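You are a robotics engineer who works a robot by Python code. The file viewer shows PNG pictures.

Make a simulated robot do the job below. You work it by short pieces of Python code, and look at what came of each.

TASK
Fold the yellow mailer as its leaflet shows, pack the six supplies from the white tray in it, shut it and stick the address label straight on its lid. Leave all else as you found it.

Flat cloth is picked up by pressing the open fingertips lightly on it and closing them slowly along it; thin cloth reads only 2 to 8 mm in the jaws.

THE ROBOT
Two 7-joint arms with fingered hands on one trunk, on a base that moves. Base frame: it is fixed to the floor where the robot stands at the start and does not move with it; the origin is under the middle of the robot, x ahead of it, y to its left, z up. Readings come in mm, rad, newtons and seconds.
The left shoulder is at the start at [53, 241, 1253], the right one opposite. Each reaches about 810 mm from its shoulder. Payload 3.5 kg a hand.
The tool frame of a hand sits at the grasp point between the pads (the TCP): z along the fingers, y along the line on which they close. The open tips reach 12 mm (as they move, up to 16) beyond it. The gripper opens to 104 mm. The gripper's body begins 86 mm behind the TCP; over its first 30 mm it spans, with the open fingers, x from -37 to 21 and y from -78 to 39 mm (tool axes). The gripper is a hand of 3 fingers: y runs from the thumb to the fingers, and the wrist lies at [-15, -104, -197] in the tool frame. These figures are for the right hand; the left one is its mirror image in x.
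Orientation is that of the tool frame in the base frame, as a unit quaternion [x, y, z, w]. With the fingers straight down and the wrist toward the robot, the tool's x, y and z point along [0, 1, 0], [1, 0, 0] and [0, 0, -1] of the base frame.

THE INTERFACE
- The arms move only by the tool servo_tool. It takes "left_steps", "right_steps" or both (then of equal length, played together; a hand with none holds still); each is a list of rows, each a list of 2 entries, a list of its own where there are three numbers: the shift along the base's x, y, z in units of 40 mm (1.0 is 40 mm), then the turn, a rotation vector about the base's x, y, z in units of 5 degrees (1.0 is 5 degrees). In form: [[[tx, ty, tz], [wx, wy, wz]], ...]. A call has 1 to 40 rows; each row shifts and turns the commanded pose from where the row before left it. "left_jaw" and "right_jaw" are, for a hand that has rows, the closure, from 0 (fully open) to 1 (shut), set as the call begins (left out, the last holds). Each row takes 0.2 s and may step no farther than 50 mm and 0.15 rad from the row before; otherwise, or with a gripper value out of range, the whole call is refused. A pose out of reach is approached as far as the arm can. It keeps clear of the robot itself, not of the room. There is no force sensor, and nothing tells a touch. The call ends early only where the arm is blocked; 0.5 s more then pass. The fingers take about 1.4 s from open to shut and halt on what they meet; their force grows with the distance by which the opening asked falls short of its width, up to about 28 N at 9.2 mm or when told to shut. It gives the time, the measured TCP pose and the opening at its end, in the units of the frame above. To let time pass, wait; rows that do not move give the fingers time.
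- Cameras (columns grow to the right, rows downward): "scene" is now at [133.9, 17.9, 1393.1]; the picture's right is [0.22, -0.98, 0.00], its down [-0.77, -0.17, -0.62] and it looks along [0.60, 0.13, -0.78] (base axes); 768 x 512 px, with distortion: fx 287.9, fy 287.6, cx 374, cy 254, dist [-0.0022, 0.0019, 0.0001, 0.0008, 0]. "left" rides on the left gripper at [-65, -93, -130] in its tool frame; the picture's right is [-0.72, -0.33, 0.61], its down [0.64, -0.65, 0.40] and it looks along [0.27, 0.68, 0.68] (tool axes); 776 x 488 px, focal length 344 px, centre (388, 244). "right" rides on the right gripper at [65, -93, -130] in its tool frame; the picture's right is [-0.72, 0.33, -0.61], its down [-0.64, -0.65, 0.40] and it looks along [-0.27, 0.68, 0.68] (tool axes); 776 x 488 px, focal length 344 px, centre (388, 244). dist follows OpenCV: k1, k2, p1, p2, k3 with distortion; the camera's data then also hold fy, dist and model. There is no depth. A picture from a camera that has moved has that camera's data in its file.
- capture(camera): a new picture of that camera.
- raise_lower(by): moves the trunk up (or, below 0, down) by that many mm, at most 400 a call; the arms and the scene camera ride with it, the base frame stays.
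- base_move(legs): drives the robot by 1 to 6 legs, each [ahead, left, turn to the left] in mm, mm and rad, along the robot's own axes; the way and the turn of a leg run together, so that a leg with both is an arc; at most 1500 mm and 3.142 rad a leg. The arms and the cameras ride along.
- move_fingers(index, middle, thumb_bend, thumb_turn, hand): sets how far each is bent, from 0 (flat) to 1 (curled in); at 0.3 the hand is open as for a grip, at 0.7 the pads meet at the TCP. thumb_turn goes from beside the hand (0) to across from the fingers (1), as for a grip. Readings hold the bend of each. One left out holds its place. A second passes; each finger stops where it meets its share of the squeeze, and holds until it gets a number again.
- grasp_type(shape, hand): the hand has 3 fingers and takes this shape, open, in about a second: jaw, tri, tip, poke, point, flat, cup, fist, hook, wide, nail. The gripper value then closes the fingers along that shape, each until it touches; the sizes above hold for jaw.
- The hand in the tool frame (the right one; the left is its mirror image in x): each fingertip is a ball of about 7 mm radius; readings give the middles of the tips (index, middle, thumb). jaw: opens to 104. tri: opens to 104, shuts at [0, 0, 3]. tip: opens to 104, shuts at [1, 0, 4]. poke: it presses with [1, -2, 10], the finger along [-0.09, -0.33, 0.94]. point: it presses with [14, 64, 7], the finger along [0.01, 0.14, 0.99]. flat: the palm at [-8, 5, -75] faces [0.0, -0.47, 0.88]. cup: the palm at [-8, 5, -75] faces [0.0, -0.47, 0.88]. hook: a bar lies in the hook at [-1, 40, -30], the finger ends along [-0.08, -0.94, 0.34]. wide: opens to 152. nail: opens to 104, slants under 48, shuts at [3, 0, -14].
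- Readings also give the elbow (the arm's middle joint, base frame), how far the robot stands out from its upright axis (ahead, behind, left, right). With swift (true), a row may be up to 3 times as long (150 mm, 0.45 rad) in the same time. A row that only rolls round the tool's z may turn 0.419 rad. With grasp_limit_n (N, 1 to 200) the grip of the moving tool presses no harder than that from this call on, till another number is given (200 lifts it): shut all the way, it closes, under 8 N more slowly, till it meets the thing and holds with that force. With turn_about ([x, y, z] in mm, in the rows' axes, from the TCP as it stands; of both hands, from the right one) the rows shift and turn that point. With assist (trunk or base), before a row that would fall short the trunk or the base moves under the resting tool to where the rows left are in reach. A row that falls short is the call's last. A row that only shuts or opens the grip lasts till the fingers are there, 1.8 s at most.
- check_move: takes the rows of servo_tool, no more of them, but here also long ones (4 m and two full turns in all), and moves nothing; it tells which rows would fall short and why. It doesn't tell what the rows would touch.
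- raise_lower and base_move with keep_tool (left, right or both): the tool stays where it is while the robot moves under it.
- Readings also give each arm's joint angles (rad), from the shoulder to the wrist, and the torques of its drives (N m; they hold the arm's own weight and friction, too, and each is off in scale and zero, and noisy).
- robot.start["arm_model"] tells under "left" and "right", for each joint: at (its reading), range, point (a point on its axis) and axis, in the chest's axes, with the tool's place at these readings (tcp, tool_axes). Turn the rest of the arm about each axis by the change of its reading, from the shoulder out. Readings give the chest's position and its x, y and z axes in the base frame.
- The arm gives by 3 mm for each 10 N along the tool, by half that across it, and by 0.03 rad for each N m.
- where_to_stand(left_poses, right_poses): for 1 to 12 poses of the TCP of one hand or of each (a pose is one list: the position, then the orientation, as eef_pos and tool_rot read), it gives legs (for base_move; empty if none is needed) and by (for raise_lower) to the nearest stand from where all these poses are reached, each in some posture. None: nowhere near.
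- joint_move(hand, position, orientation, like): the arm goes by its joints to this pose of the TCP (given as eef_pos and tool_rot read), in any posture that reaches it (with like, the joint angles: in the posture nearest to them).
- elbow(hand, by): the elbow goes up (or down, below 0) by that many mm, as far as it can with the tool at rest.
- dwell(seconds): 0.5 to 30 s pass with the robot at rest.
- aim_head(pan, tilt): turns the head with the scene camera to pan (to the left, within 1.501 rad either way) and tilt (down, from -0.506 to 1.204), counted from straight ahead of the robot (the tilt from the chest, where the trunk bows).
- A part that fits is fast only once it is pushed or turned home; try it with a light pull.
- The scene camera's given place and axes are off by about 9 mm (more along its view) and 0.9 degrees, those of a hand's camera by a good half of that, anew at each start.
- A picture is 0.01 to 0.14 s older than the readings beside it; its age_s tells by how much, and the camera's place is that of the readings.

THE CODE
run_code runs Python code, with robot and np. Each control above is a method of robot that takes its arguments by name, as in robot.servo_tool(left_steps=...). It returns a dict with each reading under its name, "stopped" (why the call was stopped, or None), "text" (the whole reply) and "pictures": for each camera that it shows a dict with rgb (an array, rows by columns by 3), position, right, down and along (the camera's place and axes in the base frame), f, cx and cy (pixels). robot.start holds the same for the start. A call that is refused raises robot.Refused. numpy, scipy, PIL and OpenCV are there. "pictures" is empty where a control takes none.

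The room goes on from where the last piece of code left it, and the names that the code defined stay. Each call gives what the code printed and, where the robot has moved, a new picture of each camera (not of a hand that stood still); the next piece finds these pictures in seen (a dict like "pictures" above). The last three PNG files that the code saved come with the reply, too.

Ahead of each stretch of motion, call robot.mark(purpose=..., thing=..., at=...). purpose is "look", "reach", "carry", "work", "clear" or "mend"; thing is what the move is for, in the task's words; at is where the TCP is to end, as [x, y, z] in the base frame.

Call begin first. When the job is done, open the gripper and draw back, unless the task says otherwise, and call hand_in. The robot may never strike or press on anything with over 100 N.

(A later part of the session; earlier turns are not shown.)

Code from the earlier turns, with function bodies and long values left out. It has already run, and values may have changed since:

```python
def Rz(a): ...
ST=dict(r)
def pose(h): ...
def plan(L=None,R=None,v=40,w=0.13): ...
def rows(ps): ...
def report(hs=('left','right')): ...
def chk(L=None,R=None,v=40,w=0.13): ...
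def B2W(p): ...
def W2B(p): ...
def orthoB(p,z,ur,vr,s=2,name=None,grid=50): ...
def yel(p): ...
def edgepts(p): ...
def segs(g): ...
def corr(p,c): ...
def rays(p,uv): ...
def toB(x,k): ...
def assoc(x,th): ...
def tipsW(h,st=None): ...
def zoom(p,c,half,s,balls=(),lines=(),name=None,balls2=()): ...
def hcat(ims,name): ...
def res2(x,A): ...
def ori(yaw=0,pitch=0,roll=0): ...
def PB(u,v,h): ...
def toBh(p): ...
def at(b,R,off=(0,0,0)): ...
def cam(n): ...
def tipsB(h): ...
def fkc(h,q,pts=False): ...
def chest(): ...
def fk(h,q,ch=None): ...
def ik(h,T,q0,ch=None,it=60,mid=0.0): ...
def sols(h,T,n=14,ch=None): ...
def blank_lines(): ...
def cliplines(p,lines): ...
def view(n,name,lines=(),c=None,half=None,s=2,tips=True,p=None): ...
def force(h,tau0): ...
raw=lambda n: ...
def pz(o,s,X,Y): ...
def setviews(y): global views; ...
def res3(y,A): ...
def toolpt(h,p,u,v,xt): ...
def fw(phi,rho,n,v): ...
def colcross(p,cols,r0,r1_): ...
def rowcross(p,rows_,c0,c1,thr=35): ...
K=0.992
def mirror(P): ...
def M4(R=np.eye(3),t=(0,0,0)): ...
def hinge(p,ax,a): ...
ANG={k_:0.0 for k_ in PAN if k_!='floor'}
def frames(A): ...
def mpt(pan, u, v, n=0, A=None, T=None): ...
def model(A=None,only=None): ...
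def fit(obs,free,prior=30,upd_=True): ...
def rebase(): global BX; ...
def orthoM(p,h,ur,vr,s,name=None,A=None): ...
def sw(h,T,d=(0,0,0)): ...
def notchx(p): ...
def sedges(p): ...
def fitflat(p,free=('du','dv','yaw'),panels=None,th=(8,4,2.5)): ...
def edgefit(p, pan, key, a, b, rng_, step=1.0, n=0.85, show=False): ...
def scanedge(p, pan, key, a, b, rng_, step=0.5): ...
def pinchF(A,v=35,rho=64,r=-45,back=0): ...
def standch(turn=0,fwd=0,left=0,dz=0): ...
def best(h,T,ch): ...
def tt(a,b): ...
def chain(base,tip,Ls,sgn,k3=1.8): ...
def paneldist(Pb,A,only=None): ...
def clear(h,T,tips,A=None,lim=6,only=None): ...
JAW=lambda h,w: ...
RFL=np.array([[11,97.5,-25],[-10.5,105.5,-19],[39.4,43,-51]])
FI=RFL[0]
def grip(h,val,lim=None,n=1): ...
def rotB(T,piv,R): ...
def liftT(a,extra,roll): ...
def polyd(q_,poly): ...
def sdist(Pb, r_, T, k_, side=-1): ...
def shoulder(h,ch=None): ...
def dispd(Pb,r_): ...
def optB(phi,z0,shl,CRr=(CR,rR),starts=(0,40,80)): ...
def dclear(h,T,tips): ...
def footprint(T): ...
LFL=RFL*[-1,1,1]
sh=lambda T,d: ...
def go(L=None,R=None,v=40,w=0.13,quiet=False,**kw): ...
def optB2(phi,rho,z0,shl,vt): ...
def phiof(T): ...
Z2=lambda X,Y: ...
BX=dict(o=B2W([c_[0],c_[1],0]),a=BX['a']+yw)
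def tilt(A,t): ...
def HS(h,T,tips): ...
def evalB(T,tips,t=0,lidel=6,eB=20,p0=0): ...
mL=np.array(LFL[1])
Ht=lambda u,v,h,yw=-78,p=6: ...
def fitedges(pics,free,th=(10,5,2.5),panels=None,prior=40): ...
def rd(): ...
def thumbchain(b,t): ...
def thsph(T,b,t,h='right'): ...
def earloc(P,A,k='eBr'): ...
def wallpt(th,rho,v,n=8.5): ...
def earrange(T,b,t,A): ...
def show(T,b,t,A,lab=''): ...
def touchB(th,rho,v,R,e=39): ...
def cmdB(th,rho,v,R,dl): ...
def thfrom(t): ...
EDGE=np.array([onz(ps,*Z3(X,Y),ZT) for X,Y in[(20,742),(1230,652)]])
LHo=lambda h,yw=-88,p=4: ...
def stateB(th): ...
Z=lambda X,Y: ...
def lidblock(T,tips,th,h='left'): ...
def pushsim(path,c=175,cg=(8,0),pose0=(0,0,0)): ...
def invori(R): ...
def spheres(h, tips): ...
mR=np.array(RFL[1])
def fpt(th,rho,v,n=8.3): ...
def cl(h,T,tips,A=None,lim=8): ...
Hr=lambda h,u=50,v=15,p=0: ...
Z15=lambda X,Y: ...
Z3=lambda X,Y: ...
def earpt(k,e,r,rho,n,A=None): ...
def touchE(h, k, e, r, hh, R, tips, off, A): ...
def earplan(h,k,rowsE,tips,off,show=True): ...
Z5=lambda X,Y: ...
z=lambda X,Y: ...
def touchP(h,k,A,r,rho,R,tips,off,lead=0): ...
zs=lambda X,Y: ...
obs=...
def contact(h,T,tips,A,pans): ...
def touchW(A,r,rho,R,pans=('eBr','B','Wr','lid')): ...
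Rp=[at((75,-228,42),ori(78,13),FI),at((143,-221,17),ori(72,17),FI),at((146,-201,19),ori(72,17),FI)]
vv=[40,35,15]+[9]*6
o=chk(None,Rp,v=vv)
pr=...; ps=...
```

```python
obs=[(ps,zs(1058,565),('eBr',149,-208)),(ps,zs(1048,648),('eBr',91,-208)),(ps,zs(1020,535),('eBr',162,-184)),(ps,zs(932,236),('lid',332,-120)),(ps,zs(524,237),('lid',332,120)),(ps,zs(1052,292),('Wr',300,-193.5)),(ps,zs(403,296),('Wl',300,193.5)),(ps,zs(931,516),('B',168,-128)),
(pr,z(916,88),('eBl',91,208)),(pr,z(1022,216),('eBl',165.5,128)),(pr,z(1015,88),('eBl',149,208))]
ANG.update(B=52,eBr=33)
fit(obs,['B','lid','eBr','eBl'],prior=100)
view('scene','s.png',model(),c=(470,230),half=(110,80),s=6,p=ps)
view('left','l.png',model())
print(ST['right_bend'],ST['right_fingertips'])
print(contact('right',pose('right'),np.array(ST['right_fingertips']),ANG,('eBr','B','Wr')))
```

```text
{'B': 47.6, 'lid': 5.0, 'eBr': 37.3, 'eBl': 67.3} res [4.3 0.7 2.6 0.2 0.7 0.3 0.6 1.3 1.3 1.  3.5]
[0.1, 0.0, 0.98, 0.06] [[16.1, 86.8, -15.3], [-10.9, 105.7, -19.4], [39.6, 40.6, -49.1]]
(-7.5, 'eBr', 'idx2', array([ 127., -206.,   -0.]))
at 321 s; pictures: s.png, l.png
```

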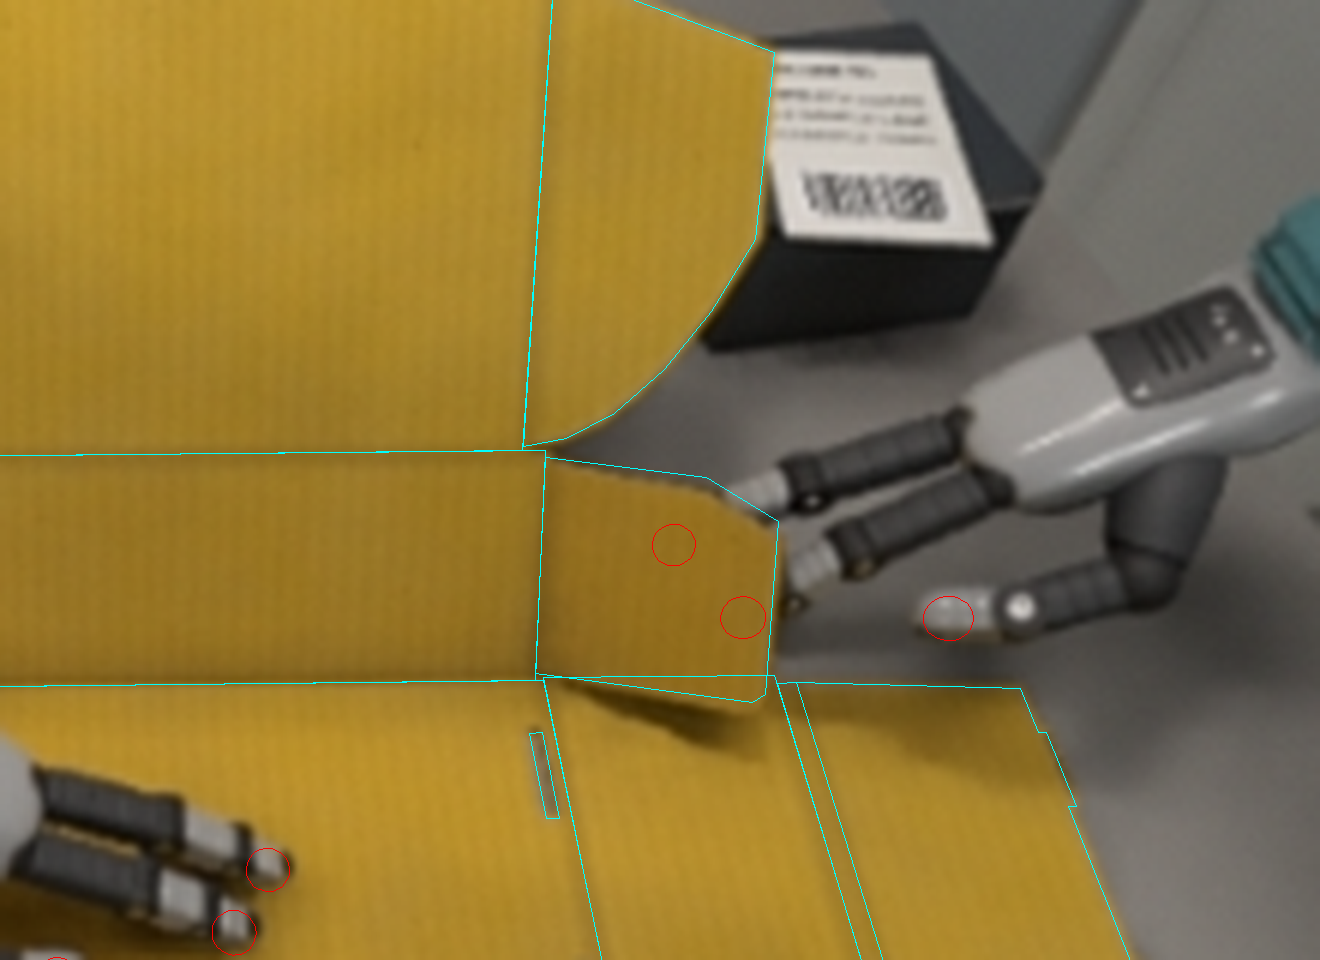

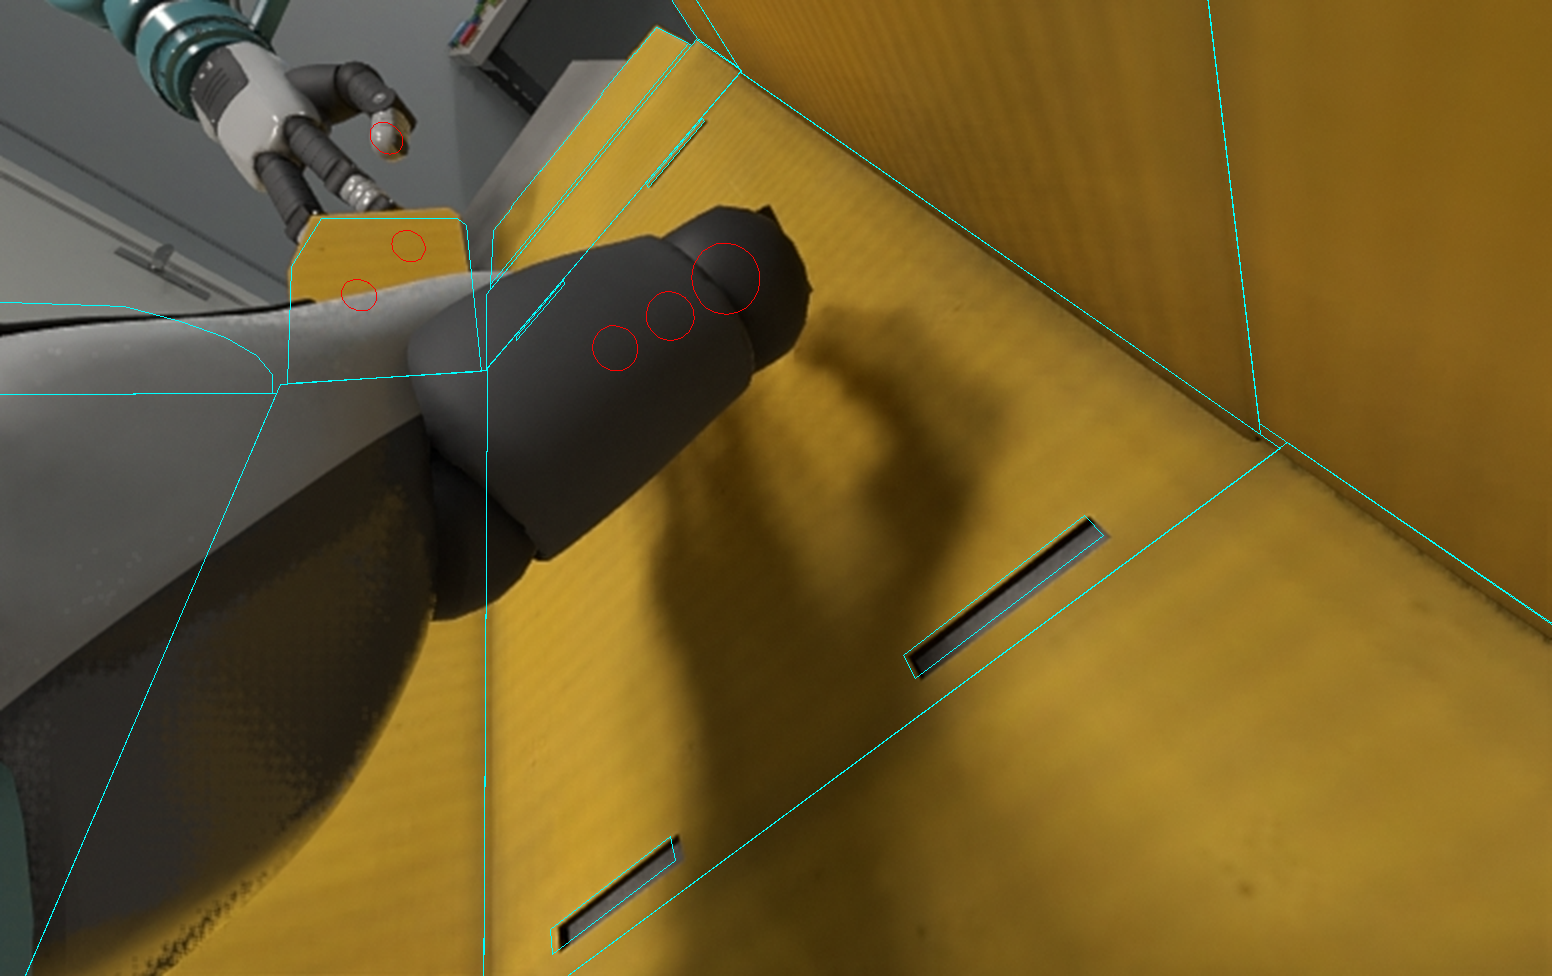

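```python
R0=ori(88,21)
Rp=[at((89,-174,45),R0,FI)]+[at(b,R0,mR) for b in[(90,-160,49),(86,-147,52),(94,-136,53),(102,-125,52),(108,-108,49)]]+[at((114,-90,43),ori(88,16),mR)]
for T,(th,e) in zip(Rp,[(48,38),(48,56),(48,72),(42,88),(32,104),(22,122),(12,138)]):
    A=dict(ANG,B=th,eBr=e,lid=-3); print(th,e,contact('right',T,RFL,A,('eBr',)),cl('right',T,RFL,A,12),sw('right',T)[0])
o=chk(None,Rp,v=10)
if 'every row' in o['text']:
    robot.mark(purpose='work',thing='right back ear of the mailer',at=Rp[-1][0].tolist())
    go(None,Rp,v=10)
    print(tipsB('left'),tipsB('right'),ST['right_bend'])
    ANG.update(B=12,eBr=138,lid=-3)
    ps=view('scene','s.png',model(),c=(400,220),half=(230,150),s=3.3)
    pr=view('right','r.png',model())
```

```text
48 38 (0.3, 'eBr', 'idx3', array([ 120., -180.,   -8.])) {'eBr': ('idx3', 0.3)} 560
48 56 (0.8, 'eBr', 'idx3', array([ 111., -189.,   -8.])) {'eBr': ('idx3', 0.8)} 538
48 72 (0.7, 'eBr', 'mid3', array([ 123., -165.,   -8.])) {'eBr': ('mid3', 0.7)} 528
42 88 (-0.3, 'eBr', 'mid3', array([ 126., -160.,   -7.])) {'eBr': ('mid3', -0.3)} 530
32 104 (-1.8, 'eBr', 'mid3', array([ 126., -160.,   -5.])) {'eBr': ('mid3', -1.8)} 533
22 122 (-5.3, 'eBr', 'mid3', array([ 124., -167.,   -2.])) {'eBr': ('mid3', -5.3)} 534
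12 138 (-6.8, 'eBr', 'mid3', array([ 122., -178.,   -0.])) {'eBr': ('mid3', -6.8)} 524
every row is in reach
right fingertips at the last pose, as now bent (base frame): [[533.0, 149.0, 857.0], [566.0, 155.0, 864.0], [496.0, 105.0, 875.0]]
right [524.3  66.7 816.6] err [-0.6 -0.7 -0.8] rot err [-0.3 -0.1  0.1] w 50.5 q [0.771, 0.559, -0.478, 1.105, 1.628, -1.457, -1.497]
[[-16.4 -17.3  11.4]
 [  6.7 -24.6   5.5]
 [-43.5  44.3  26.5]] [[  91.4 -100.7   44.2]
 [ 103.7  -85.9   56.4]
 [  60.9 -159.6   53.1]] [0.0, 0.0, 0.99, 0.05]
at 326 s; pictures: scene, right, s.png, r.png
```

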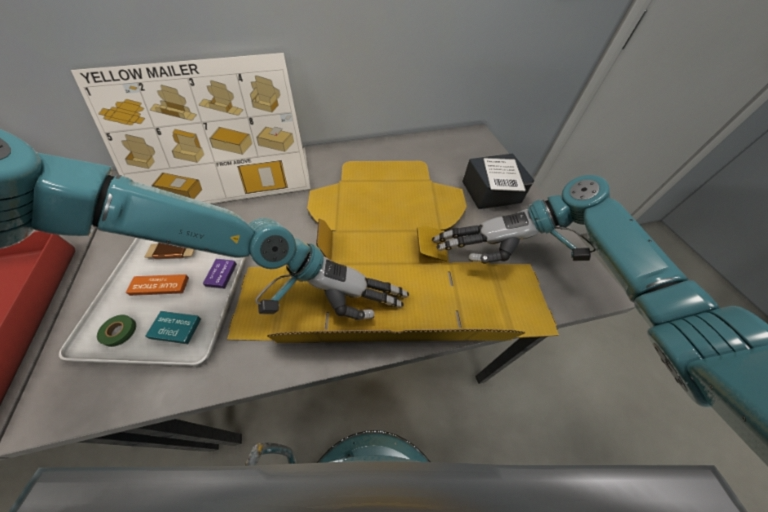

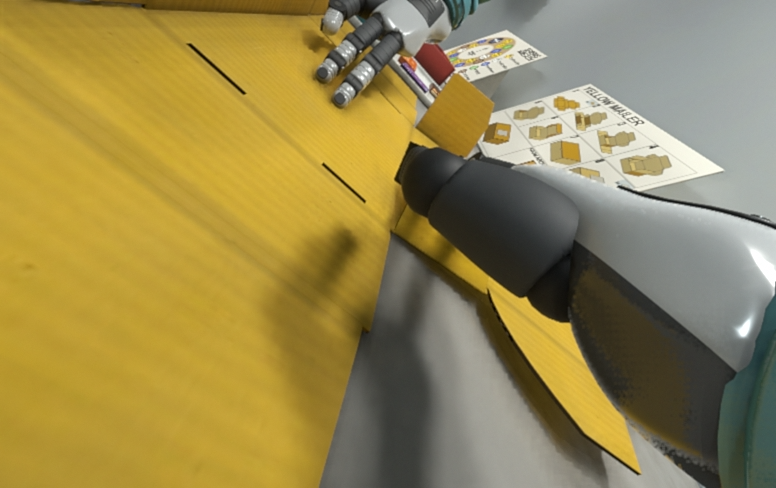

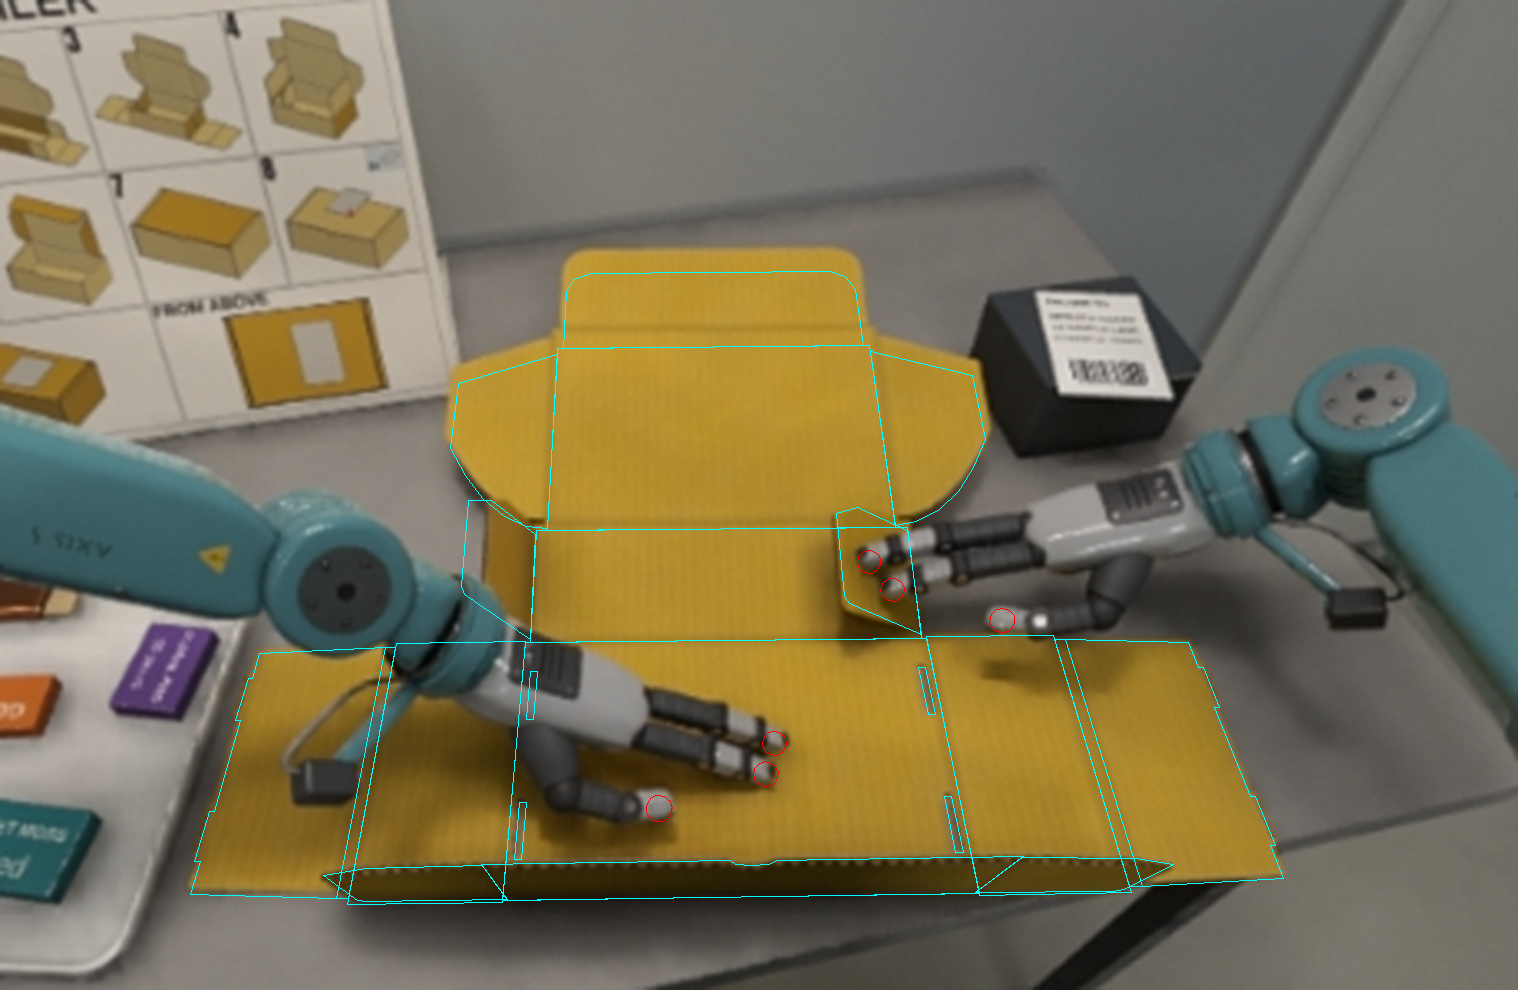

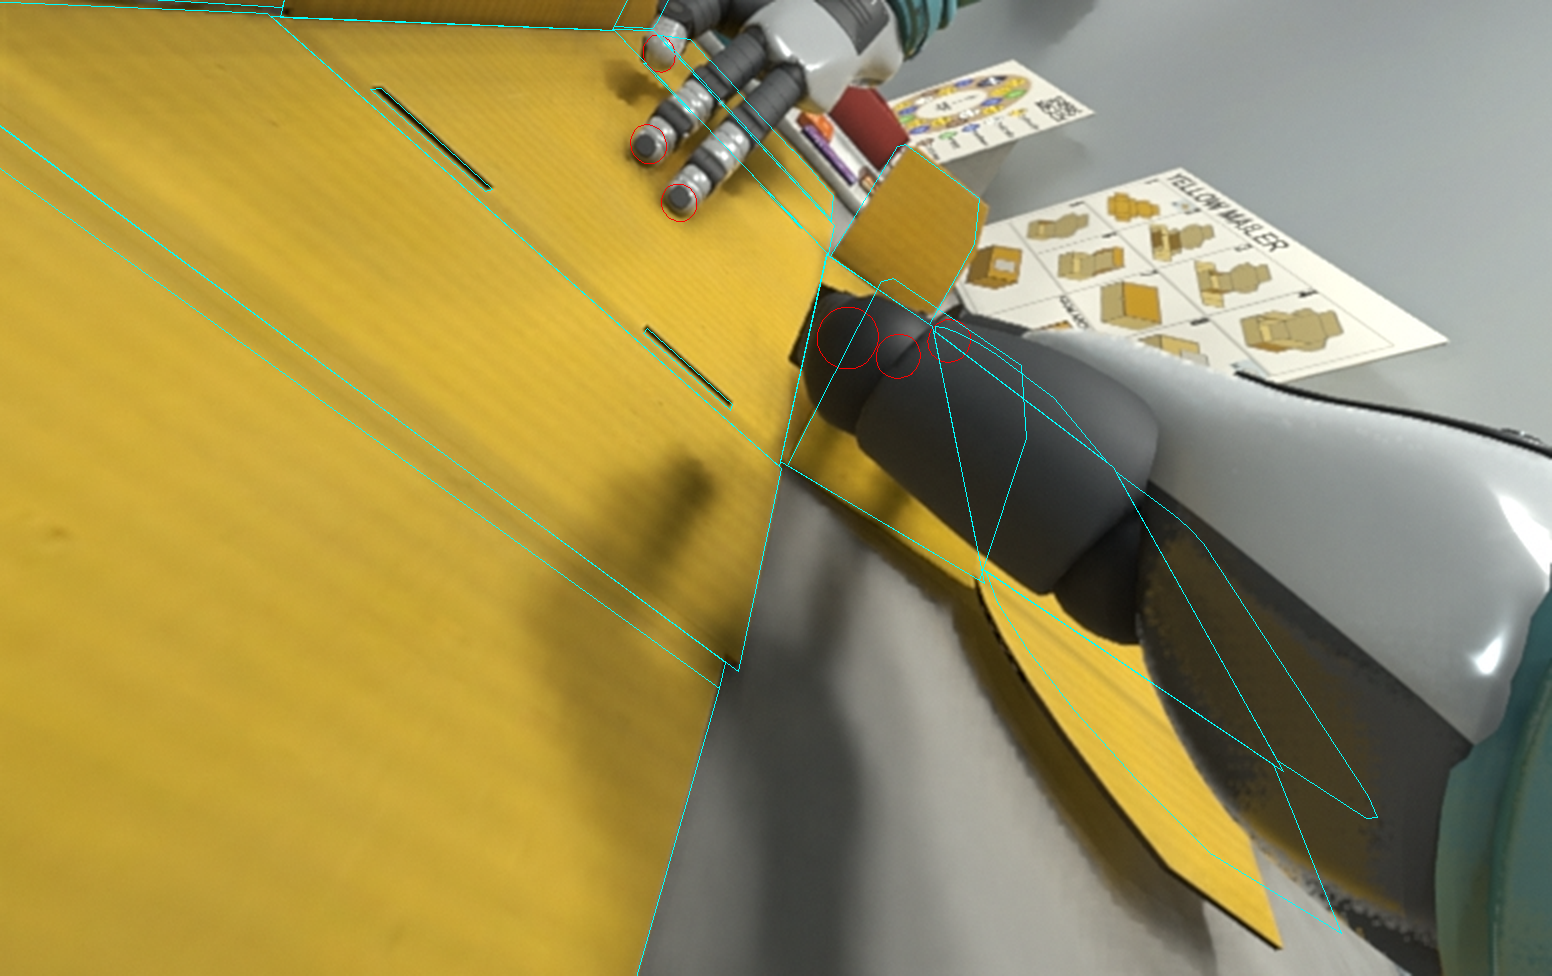

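```python
ANG.update(B=24,eBr=78,lid=-2,eBl=72)
EFr=[(0,82,62,21,80,3,-6),(5,94,61,21,80,3,3),(30,92,60,21,82,3,4),(60,91,58,21,85,3,4),(90,90,58,20,88,3,4),(116,85,58,19,90,2,4),(135,79,58,18,90,2,4)]
W=earplan('right','eFr',EFr,RFL,mR)
Rp=[at((106,-125,58),ori(88,18),mR),at((92,-180,58),ori(86,14),mR),at((-20,-228,42),ori(82,6),mR),at((-100,-226,26),ori(80,3),mR)]
for T in Rp: print(cl('right',T,RFL,ANG,12),sw('right',T)[0])
print([toBh(T[0]+T[1]@mR).round() for T in W])
```

```text
0 [-103. -189.   21.] mid2 {'eFr': ('mid2', -0.1)} 348
5 [ -83. -188.   21.] mid3 {'eFr': ('mid3', -0.1)} 360
30 [ -57. -181.   21.] mid3 {'eFr': ('mid3', -0.1)} 378
60 [ -36. -159.   21.] mid3 {'eFr': ('mid3', -0.1)} 392
90 [ -26. -131.   20.] mid3 {'eFr': ('mid3', -0.2)} 397
116 [ -32. -107.   19.] idx3 {'floor': ('mid3', 10.0), 'eFr': ('idx3', -0.2)} 388
135 [-38. -96.  18.] idx3 {'floor': ('mid3', 9.0), 'eFr': ('idx3', -0.2)} 380
{'eBr': ('idx3', -8.1)} 526
{} 519
{} 430
{} 370
[array([-103., -189.,   21.]), array([ -83., -188.,   21.]), array([ -57., -181.,   21.]), array([ -36., -159.,   21.]), array([ -26., -131.,   20.]), array([ -32., -107.,   19.]), array([-38., -96.,  18.])]
at 326 s; pictures: none, as the robot has not moved
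```

```python
Rp=[at((108,-122,56),ori(88,18),mR),at((92,-180,58),ori(86,14),mR),at((-20,-228,42),ori(82,6),mR),at((-104,-224,25),ori(80,3),mR)]+W
Rp+=[at((-24,-135,23),ori(90,3),mR),at((-22,-195,36),ori(88,5),mR)]
vv=[25,35,40,35,22]+[13]*6+[22,30]
o=chk(None,Rp,v=vv)
if 'every row' in o['text']:
    robot.mark(purpose='work',thing='right front ear of the mailer',at=Rp[-1][0].tolist())
    go(None,Rp,v=vv)
    print(tipsB('left'),tipsB('right'),ST['right_bend'])
    ANG.update(eFr=75)
    ps=view('scene','s.png',model(),c=(400,240),half=(230,130),s=3.3)
    pr=view('right','r.png',model()); pl=view('left','l.png',model())
```

```text
every row is in reach
right fingertips at the last pose, as now bent (base frame): [[381.0, 92.0, 861.0], [410.0, 82.0, 847.0], [336.0, 48.0, 880.0]]
right [359.4  -1.8 827.3] err [-2.1 -2.3 -2.3] rot err [-0.5  0.3  0.1] w 50.3 q [0.258, 1.066, -0.281, 1.693, 1.772, -1.349, -1.408]
[[-16.6 -12.8   5.6]
 [  6.  -25.1   5. ]
 [-42.2  43.8  28.1]] [[ -45.3 -206.9   37.1]
 [ -23.2 -197.1   33.3]
 [ -74.4 -261.8   57. ]] [0.0, 0.0, 0.98, 0.07]
at 333 s; pictures: scene, right, s.png, r.png, l.png
```

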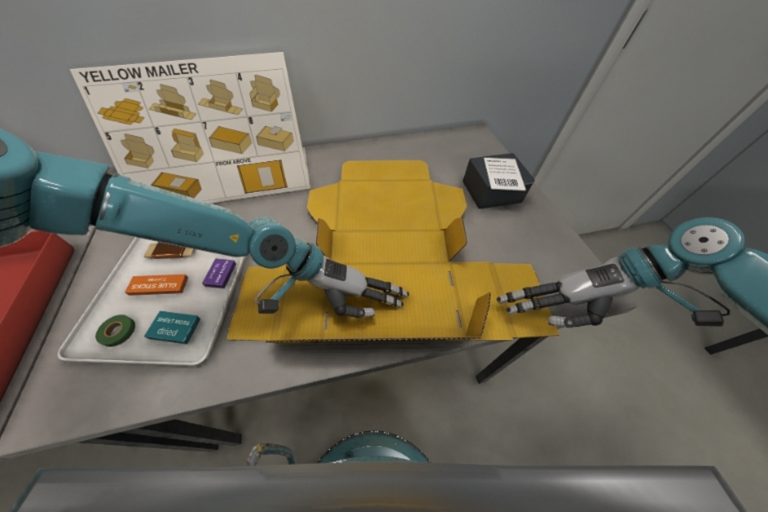

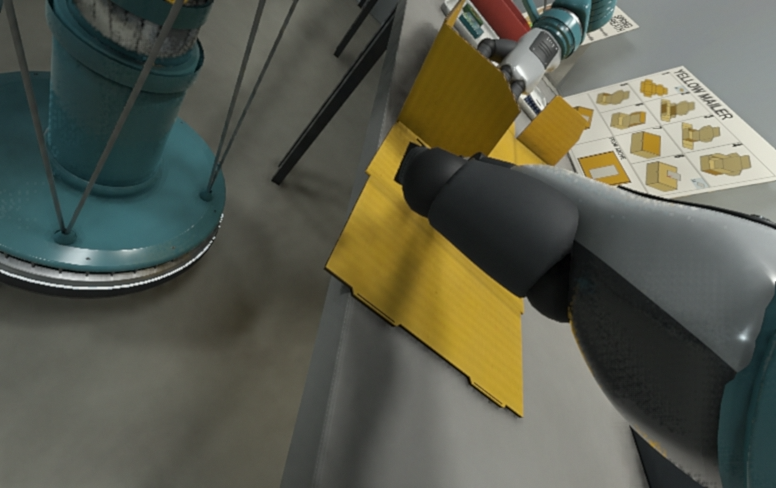

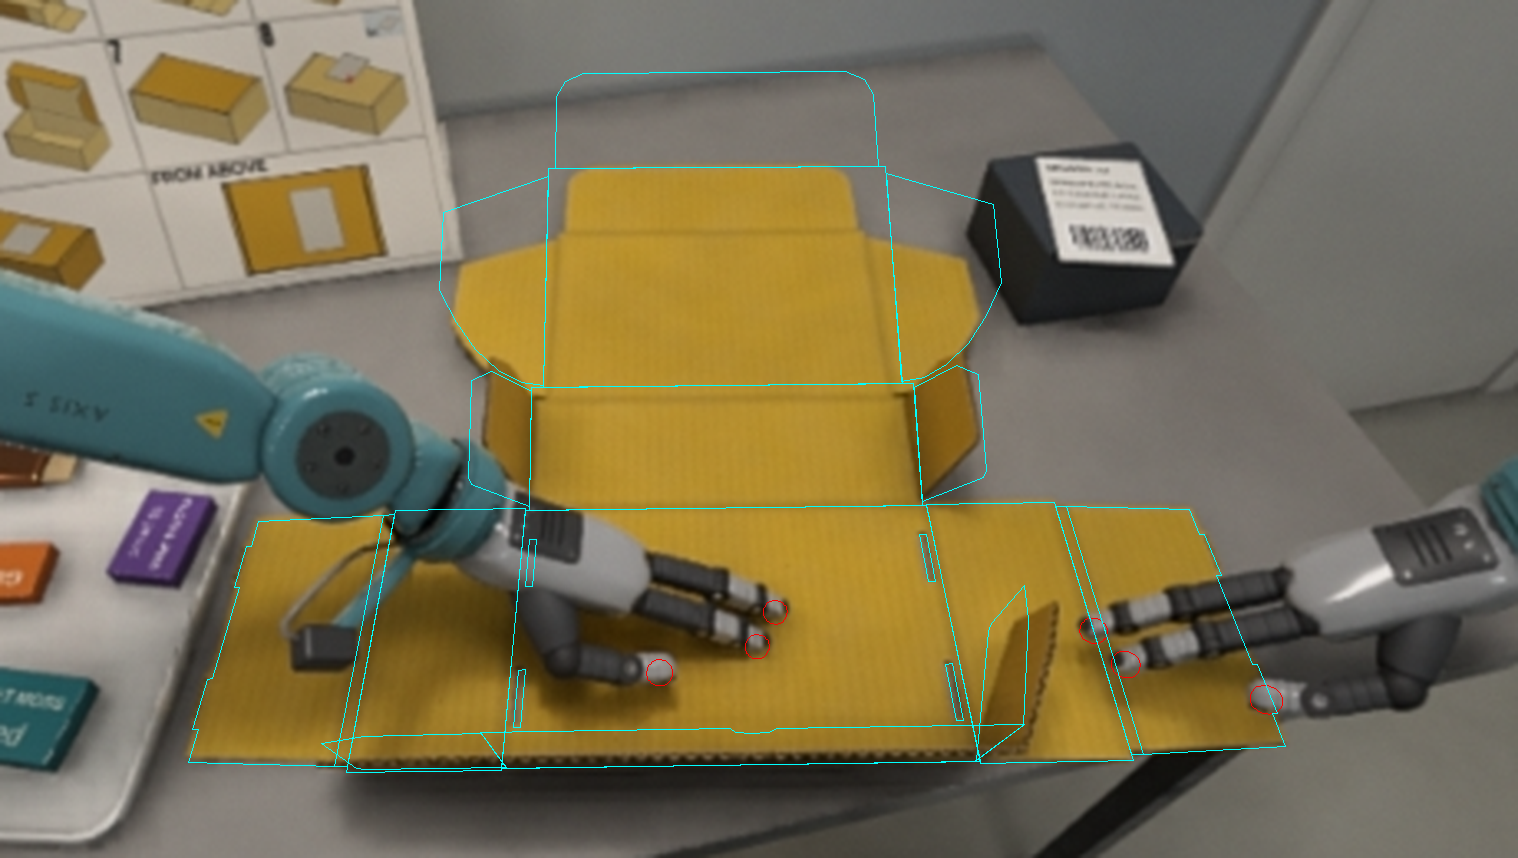

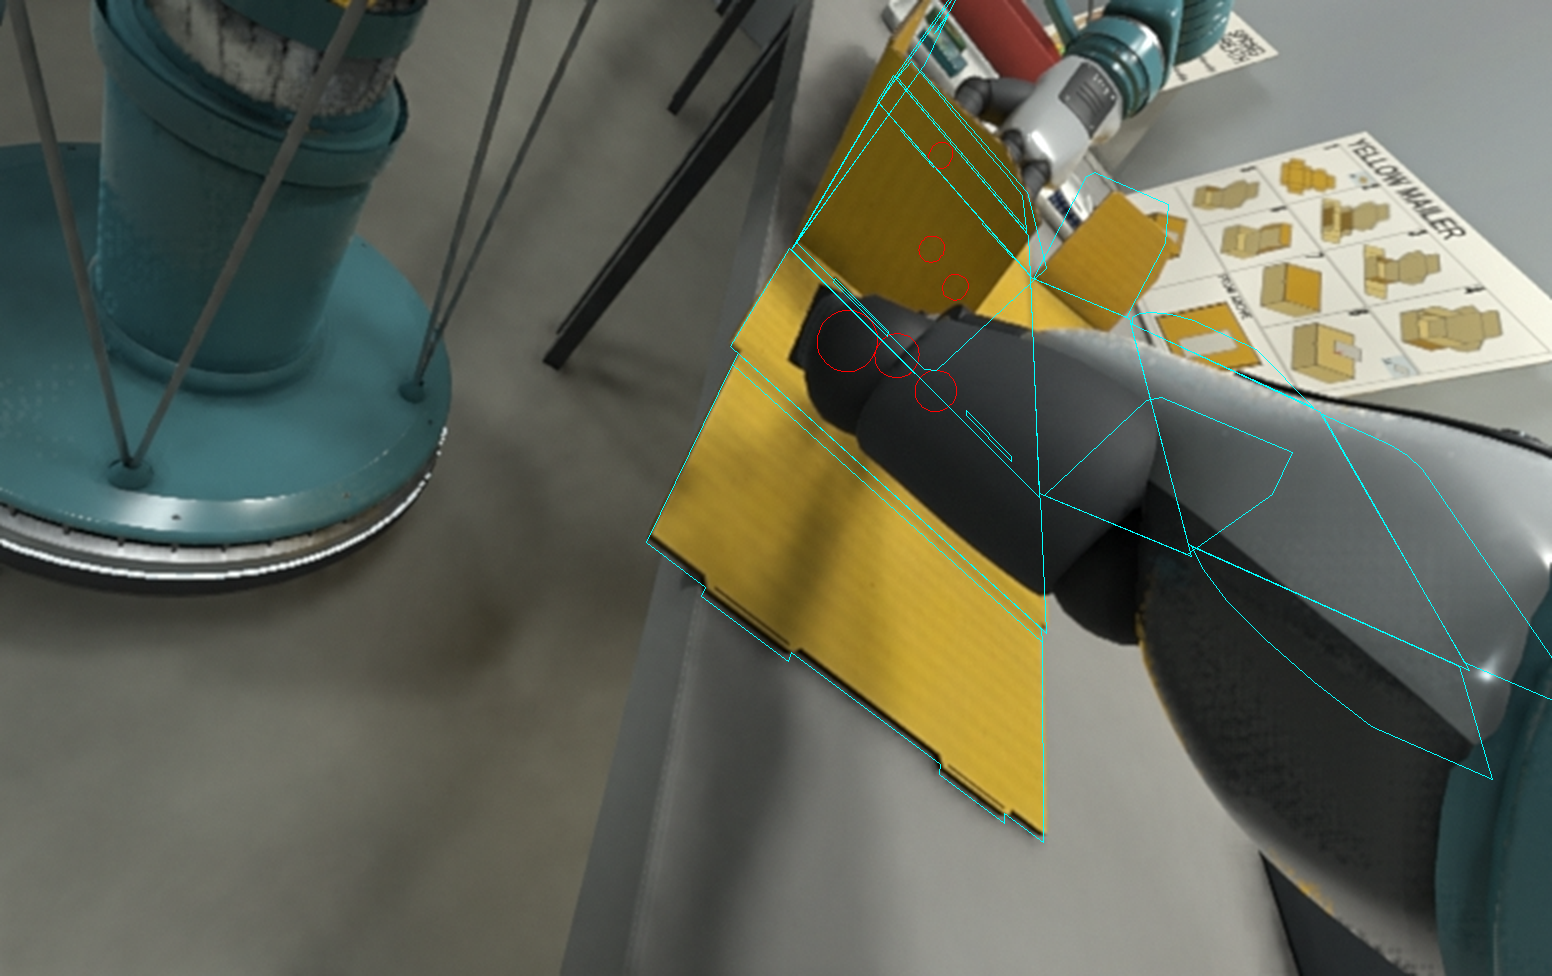

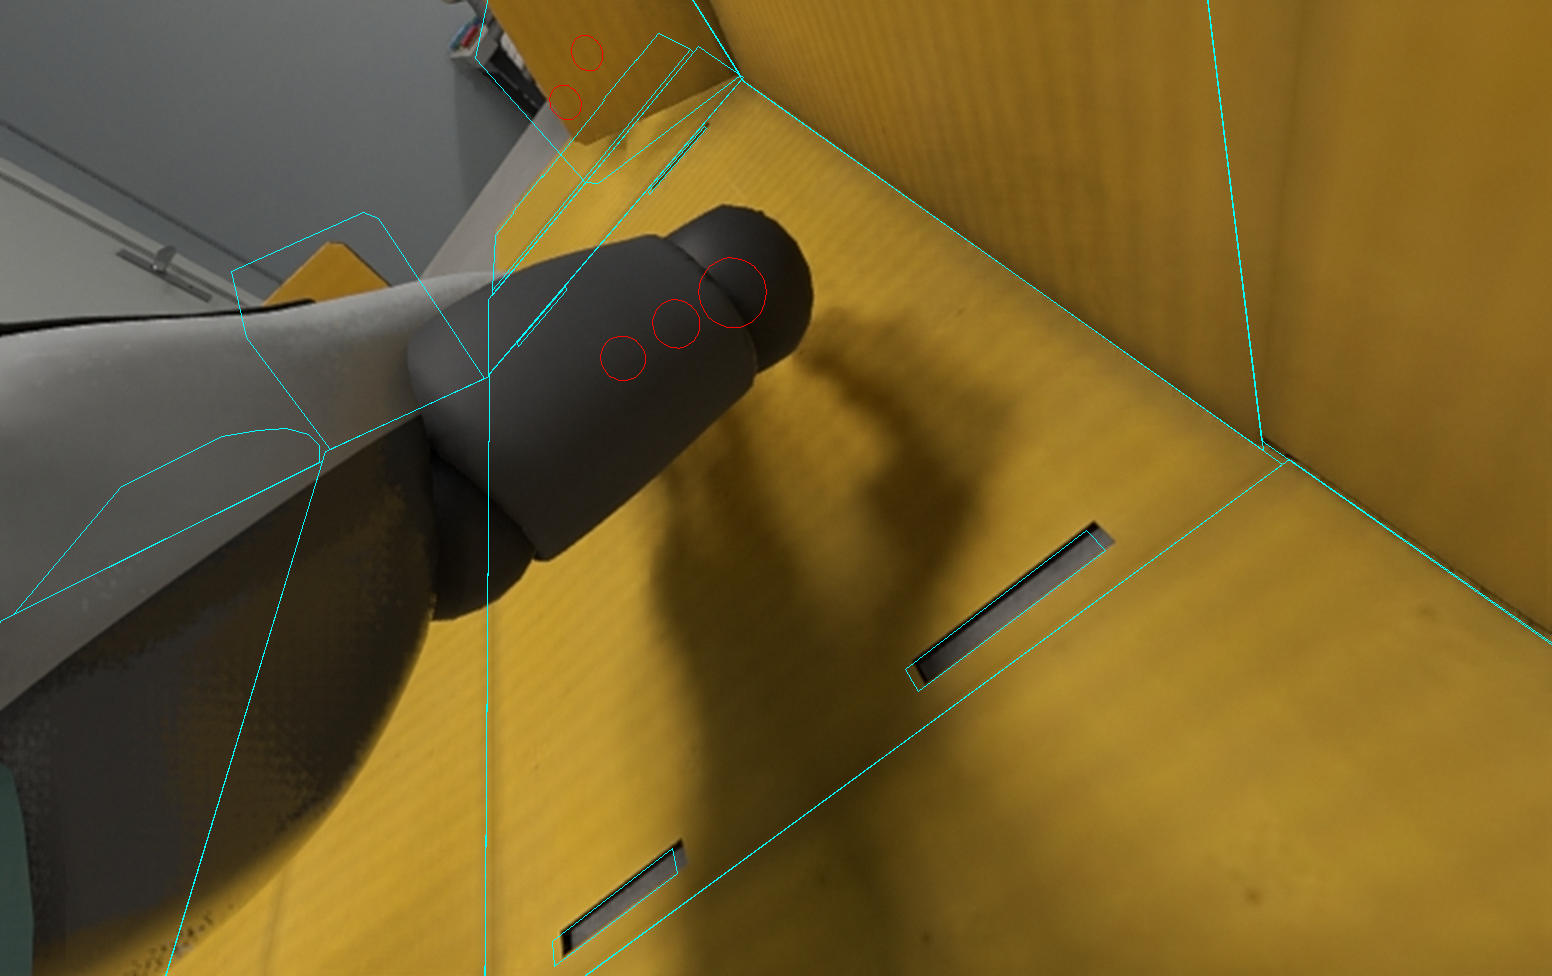

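```python
zs=lambda X,Y:pz((170,110),3.3,X,Y)
obs=[(ps,zs(1057,603),('eFr',-149,-208)),(ps,zs(1028,752),('eFr',-165.5,-128)),(ps,zs(860,232),('lid',332,-120)),(ps,zs(560,233),('lid',332,120)),(ps,zs(966,260),('Wr',300,-193.5)),(ps,zs(458,266),('Wl',300,193.5)),(ps,zs(914,394),('B',168,-128)),(ps,zs(979,436),('eBr',91,-208)),(ps,zs(484,442),('eBl',91,208)),
(pr,z(1115,193),('eBl',91,208)),(pr,z(1170,238),('eBl',149,208)),(pr,z(1114,330),('eBl',165.5,128)),(pl,z(583,143),('eFr',-87.5,-204)),(pl,z(330,243),('eBr',91,-208)),(pr,z(1035,246),('eFr',-149,-208)),(pr,z(893,52),('eFr',-165.5,-128)),
(pl,z(1095,522),('floor',-62,122)),(pl,z(1114,541),('floor',-62,126.3)),(pl,z(927,686),('floor',-27.5,126.3)),(pl,z(682,841),('floor',27.5,122)),(pl,z(565,957),('floor',62,126.3)),(pr,z(650,535),('Ir',-79,-302)),(pr,z(1044,835),('Ir',79,-302))]
ANG.update(B=10,F=72,eFr=67)
fit(obs,['du','dv','yaw','B','lid','eBr','eBl','F','eFr'],prior=100)
view('scene','s.png',model(),c=(400,240),half=(230,130),s=3.3,p=ps)
```

```text
{'du': -1.2, 'dv': -0.4, 'yaw': 0.2, 'B': 9.5, 'lid': -6.2, 'eBr': 78.6, 'eBl': 77.4, 'F': 75.0, 'eFr': 64.1} res [2.1 0.7 1.3 0.6 0.9 0.7 2.3 1.2 1.7 2.8 2.6 4.2 4.1 1.5 3.1 1.  0.1 0.5 1.  0.8 1.9 4.8 3.9]
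at 333 s; pictures: s.png
```

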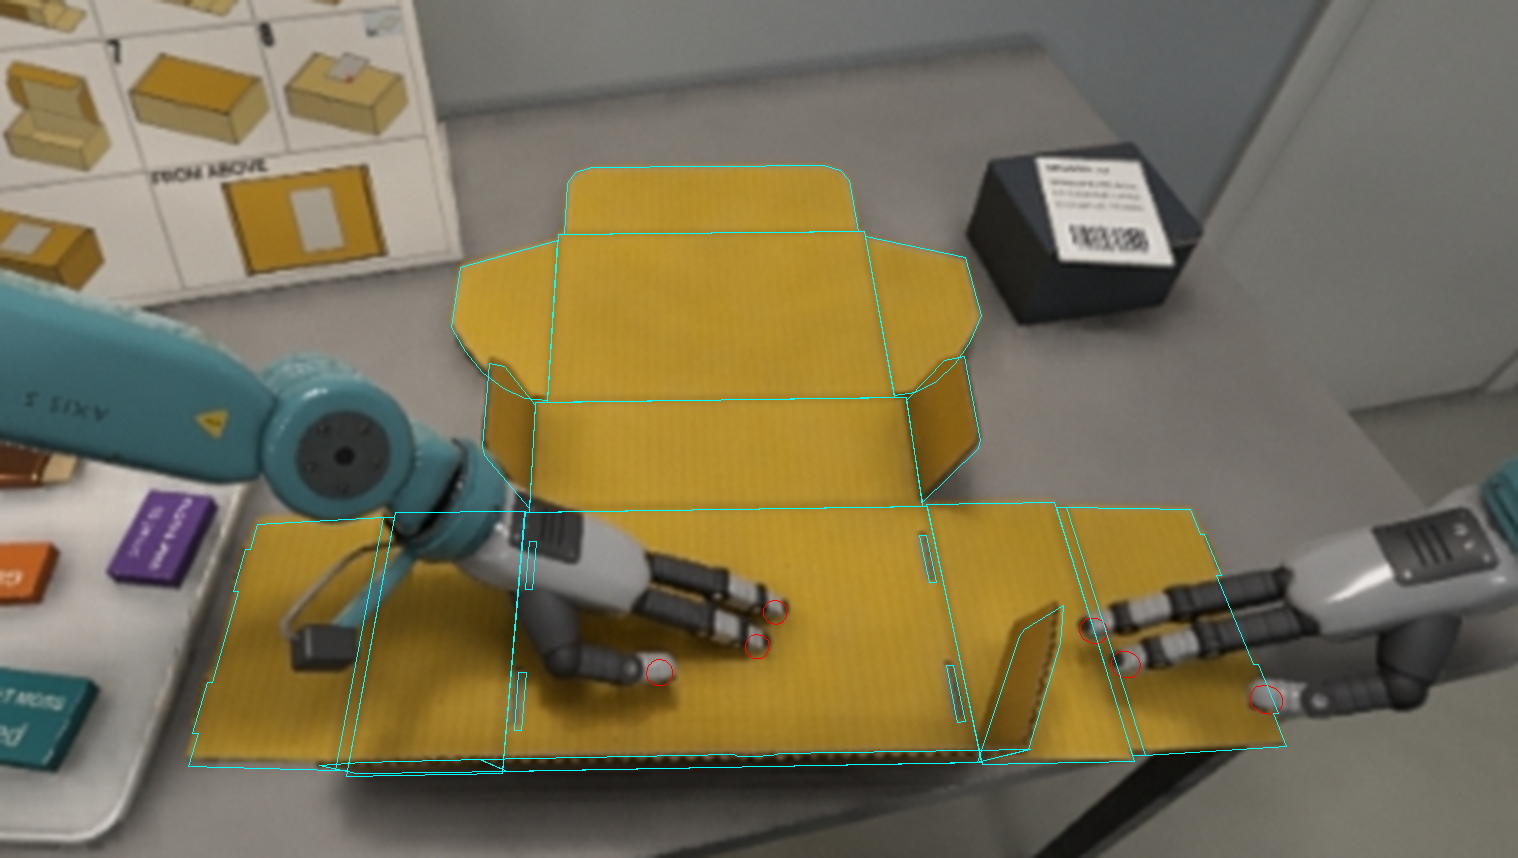

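```python
rebase(); E=toBh(EDGE); print(E)
edgeu=lambda v:np.interp(v,E[::-1,1],E[::-1,0]) if -341<v<335 else E[0,0]+(v-E[0,1])*(E[1,0]-E[0,0])/(E[1,1]-E[0,1])
def tclear(h,T,tips):
    N,Pb,r_=HS(h,T,tips); du=np.array([(edgeu(p[1])-p[0])*0.98 for p in Pb]); d=np.hypot(np.maximum(du,0),np.maximum(Pb[:,2],0))-r_; i=d.argmin(); return str(N[i]),round(float(d[i]),1)
view('right','r.png',[[EDGE[0]*(1-s)+EDGE[1]*s for s in np.linspace(0.3,1.05,20)]]+model(only=['Ir','Sr']),c=(360,280),half=(130,130),s=4,p=pr)
for p in(0,6,10):
    T=at((40,-172,5),ori(-90,p),mL); print(p,cl('left',T,LFL,ANG,25),sw('left',T))
def touchI(A,u,d,R,h='right',tips=None,off=None,pan='Ir',lead=0):
    tips=RFL if tips is None else tips; off=mR if off is None else off; s_=-1 if pan[-1]=='r' else 1
    for n in np.arange(40,-10,-0.5):
        b=mpt(pan,u/K,s_*(222+d/K),-n,A=A); c=contact(h,at(b,R,off),tips,A,(pan,))
        if c[0]<0: break
    return mpt(pan,u/K,s_*(222+d/K),-(n-lead),A=A),c
PI=[(0,-71,69,70,33),(14,-69,68,72,32),(32,-55,66,76,28),(55,-35,64,82,22),(80,-25,62,86,15),(100,-22,60,88,9),(125,-22,58,90,4),(150,-22,52,90,2)]
for ph,u,d,yw,p in PI:
    A=dict(ANG,str=ph/2,Ir=ph/2); R=ori(yw,p); b,c=touchI(A,u,d,R); T=at(b,R,mR); print(ph,b.round(),c,cl('right',T,RFL,A,10),tclear('right',T,RFL),sw('right',T)[0])
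```

```text
{'o': array([482.93, 274.41,   0.  ]), 'a': np.float64(-16.99327117156368)}
[[-186.83  336.74    0.  ]
 [ -51.1  -340.41    0.  ]]
0 {'Sr': ('mid3', -4.0), 'table': ('mid3', -2.3)} (492, array([ 45.,  37., 183.]))
6 {'floor': ('th3', 20.6), 'Sr': ('mid3', -4.0), 'table': ('mid3', -2.3)} (493, array([ 44.,  55., 160.]))
10 {'floor': ('th3', 16.0), 'Sr': ('mid3', -4.0), 'table': ('mid3', -2.3)} (495, array([ 44.,  65., 144.]))
0 [ -71. -289.  -17.] (-0.4, 'Ir', 'mid2', array([ -76., -303.,   -7.])) {'Ir': ('mid2', -0.4), 'table': ('mid3', -23.9)} ('mid3', 2.2) 530
14 [ -69. -289.    5.] (-0.3, 'Ir', 'mid2', array([ -74., -304.,   -6.])) {'Ir': ('mid2', -0.3), 'table': ('mid3', -2.3)} ('mid3', 1.8) 519
32 [ -55. -281.   29.] (-0.5, 'Ir', 'mid2', array([ -59., -304.,   -7.])) {'Ir': ('mid2', -0.5)} ('mid3', 21.5) 502
55 [ -35. -263.   52.] (-0.1, 'Ir', 'mid3', array([ -35., -284.,   -7.])) {'Ir': ('mid3', -0.1)} ('mid3', 44.6) 486
80 [ -25. -237.   65.] (-0.1, 'Ir', 'mid3', array([ -25., -282.,   -7.])) {'Ir': ('mid3', -0.1)} ('mid3', 57.7) 461
100 [ -22. -215.   67.] (-0.1, 'Ir', 'mid3', array([ -22., -280.,   -7.])) {'Ir': ('mid3', -0.1)} ('mid3', 59.3) 437
125 [ -22. -190.   59.] (-0.1, 'Ir', 'mid3', array([ -22., -278.,   -7.])) {'Ir': ('mid3', -0.1)} ('mid3', 51.8) 418
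150 [ -22. -174.   40.] (-0.1, 'Ir', 'mid3', array([ -22., -272.,   -7.])) {'eFr': ('mid3', 4.3), 'Ir': ('mid3', -0.1)} ('mid3', 33.2) 412
at 333 s; pictures: r.png
```

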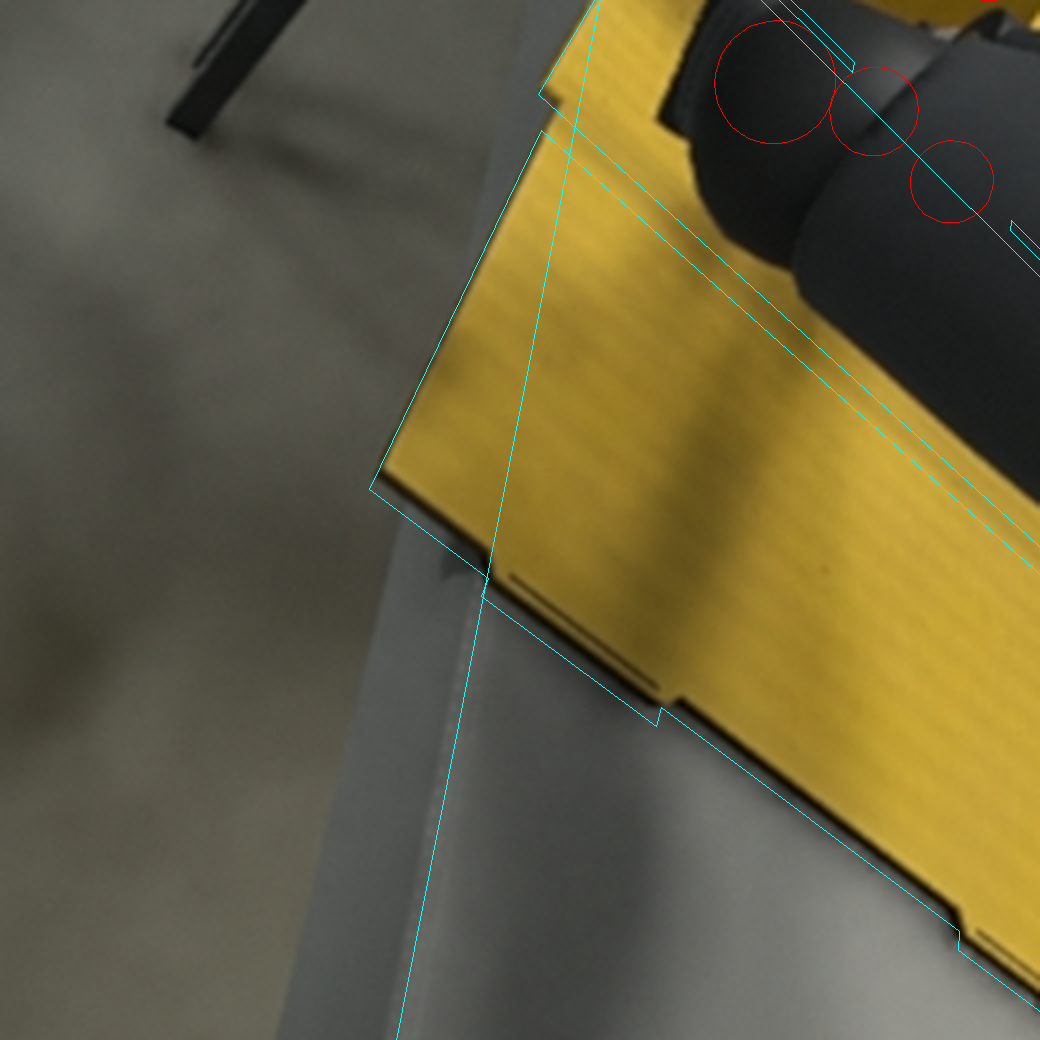

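```python
EDGE=EDGE+np.r_[Rz(BX['a'])@np.array([-2.7,0,0])]; E=toBh(EDGE)
for yw,p in[(68,38),(68,45),(62,45),(74,45)]:
    R=ori(yw,p); b,c=touchI(ANG,-73,67,R); T=at(b,R,mR); print(yw,p,b.round(),c,tclear('right',T,RFL),sw('right',T), tclear('right',at((-55,-287,12),R,mR),RFL))
N,Pb,r_=HS('right',at((0,0,0),ori(90,40),mR),RFL); print([(n,p.round()) for n,p in zip(N,Pb) if n[:3]=='mid'])
```

```text
68 38 [ -73. -287.  -16.] (-0.1, 'Ir', 'mid2', array([ -79., -302.,   -8.])) ('mid3', 1.1) (540, array([-172., -544.,   -5.])) ('mid3', 4.7)
68 45 [ -73. -287.  -14.] (-0.3, 'Ir', 'mid2', array([ -79., -303.,   -7.])) ('mid3', 1.1) (562, array([-171., -543.,  -36.])) ('mid3', 4.7)
62 45 [ -73. -287.  -14.] (-0.2, 'Ir', 'mid2', array([ -81., -302.,   -7.])) ('mid3', 1.1) (547, array([-198., -531.,  -36.])) ('mid3', 4.7)
74 45 [ -73. -287.  -14.] (-0.1, 'Ir', 'mid2', array([ -78., -303.,   -7.])) ('mid3', 1.1) (576, array([-144., -552.,  -36.])) ('mid3', 4.7)
[(np.str_('mid1'), array([ -0., -93.,   4.])), (np.str_('mid1'), array([ -0., -81.,   6.])), (np.str_('mid1'), array([ -0., -69.,   9.])), (np.str_('mid1'), array([ -0., -57.,  11.])), (np.str_('mid1'), array([ -0., -45.,  13.])), (np.str_('mid2'), array([ -0., -45.,  13.])), (np.str_('mid2'), array([ -0., -31.,  11.])), (np.str_('mid2'), array([ -0., -16.,   8.])), (np.str_('mid3'), array([ -0., -16.,   8.])), (np.str_('mid3'), array([-0., -8.,  4.])), (np.str_('mid3'), array([0., 0., 0.]))]
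at 333 s; pictures: none, as the robot has not moved
```

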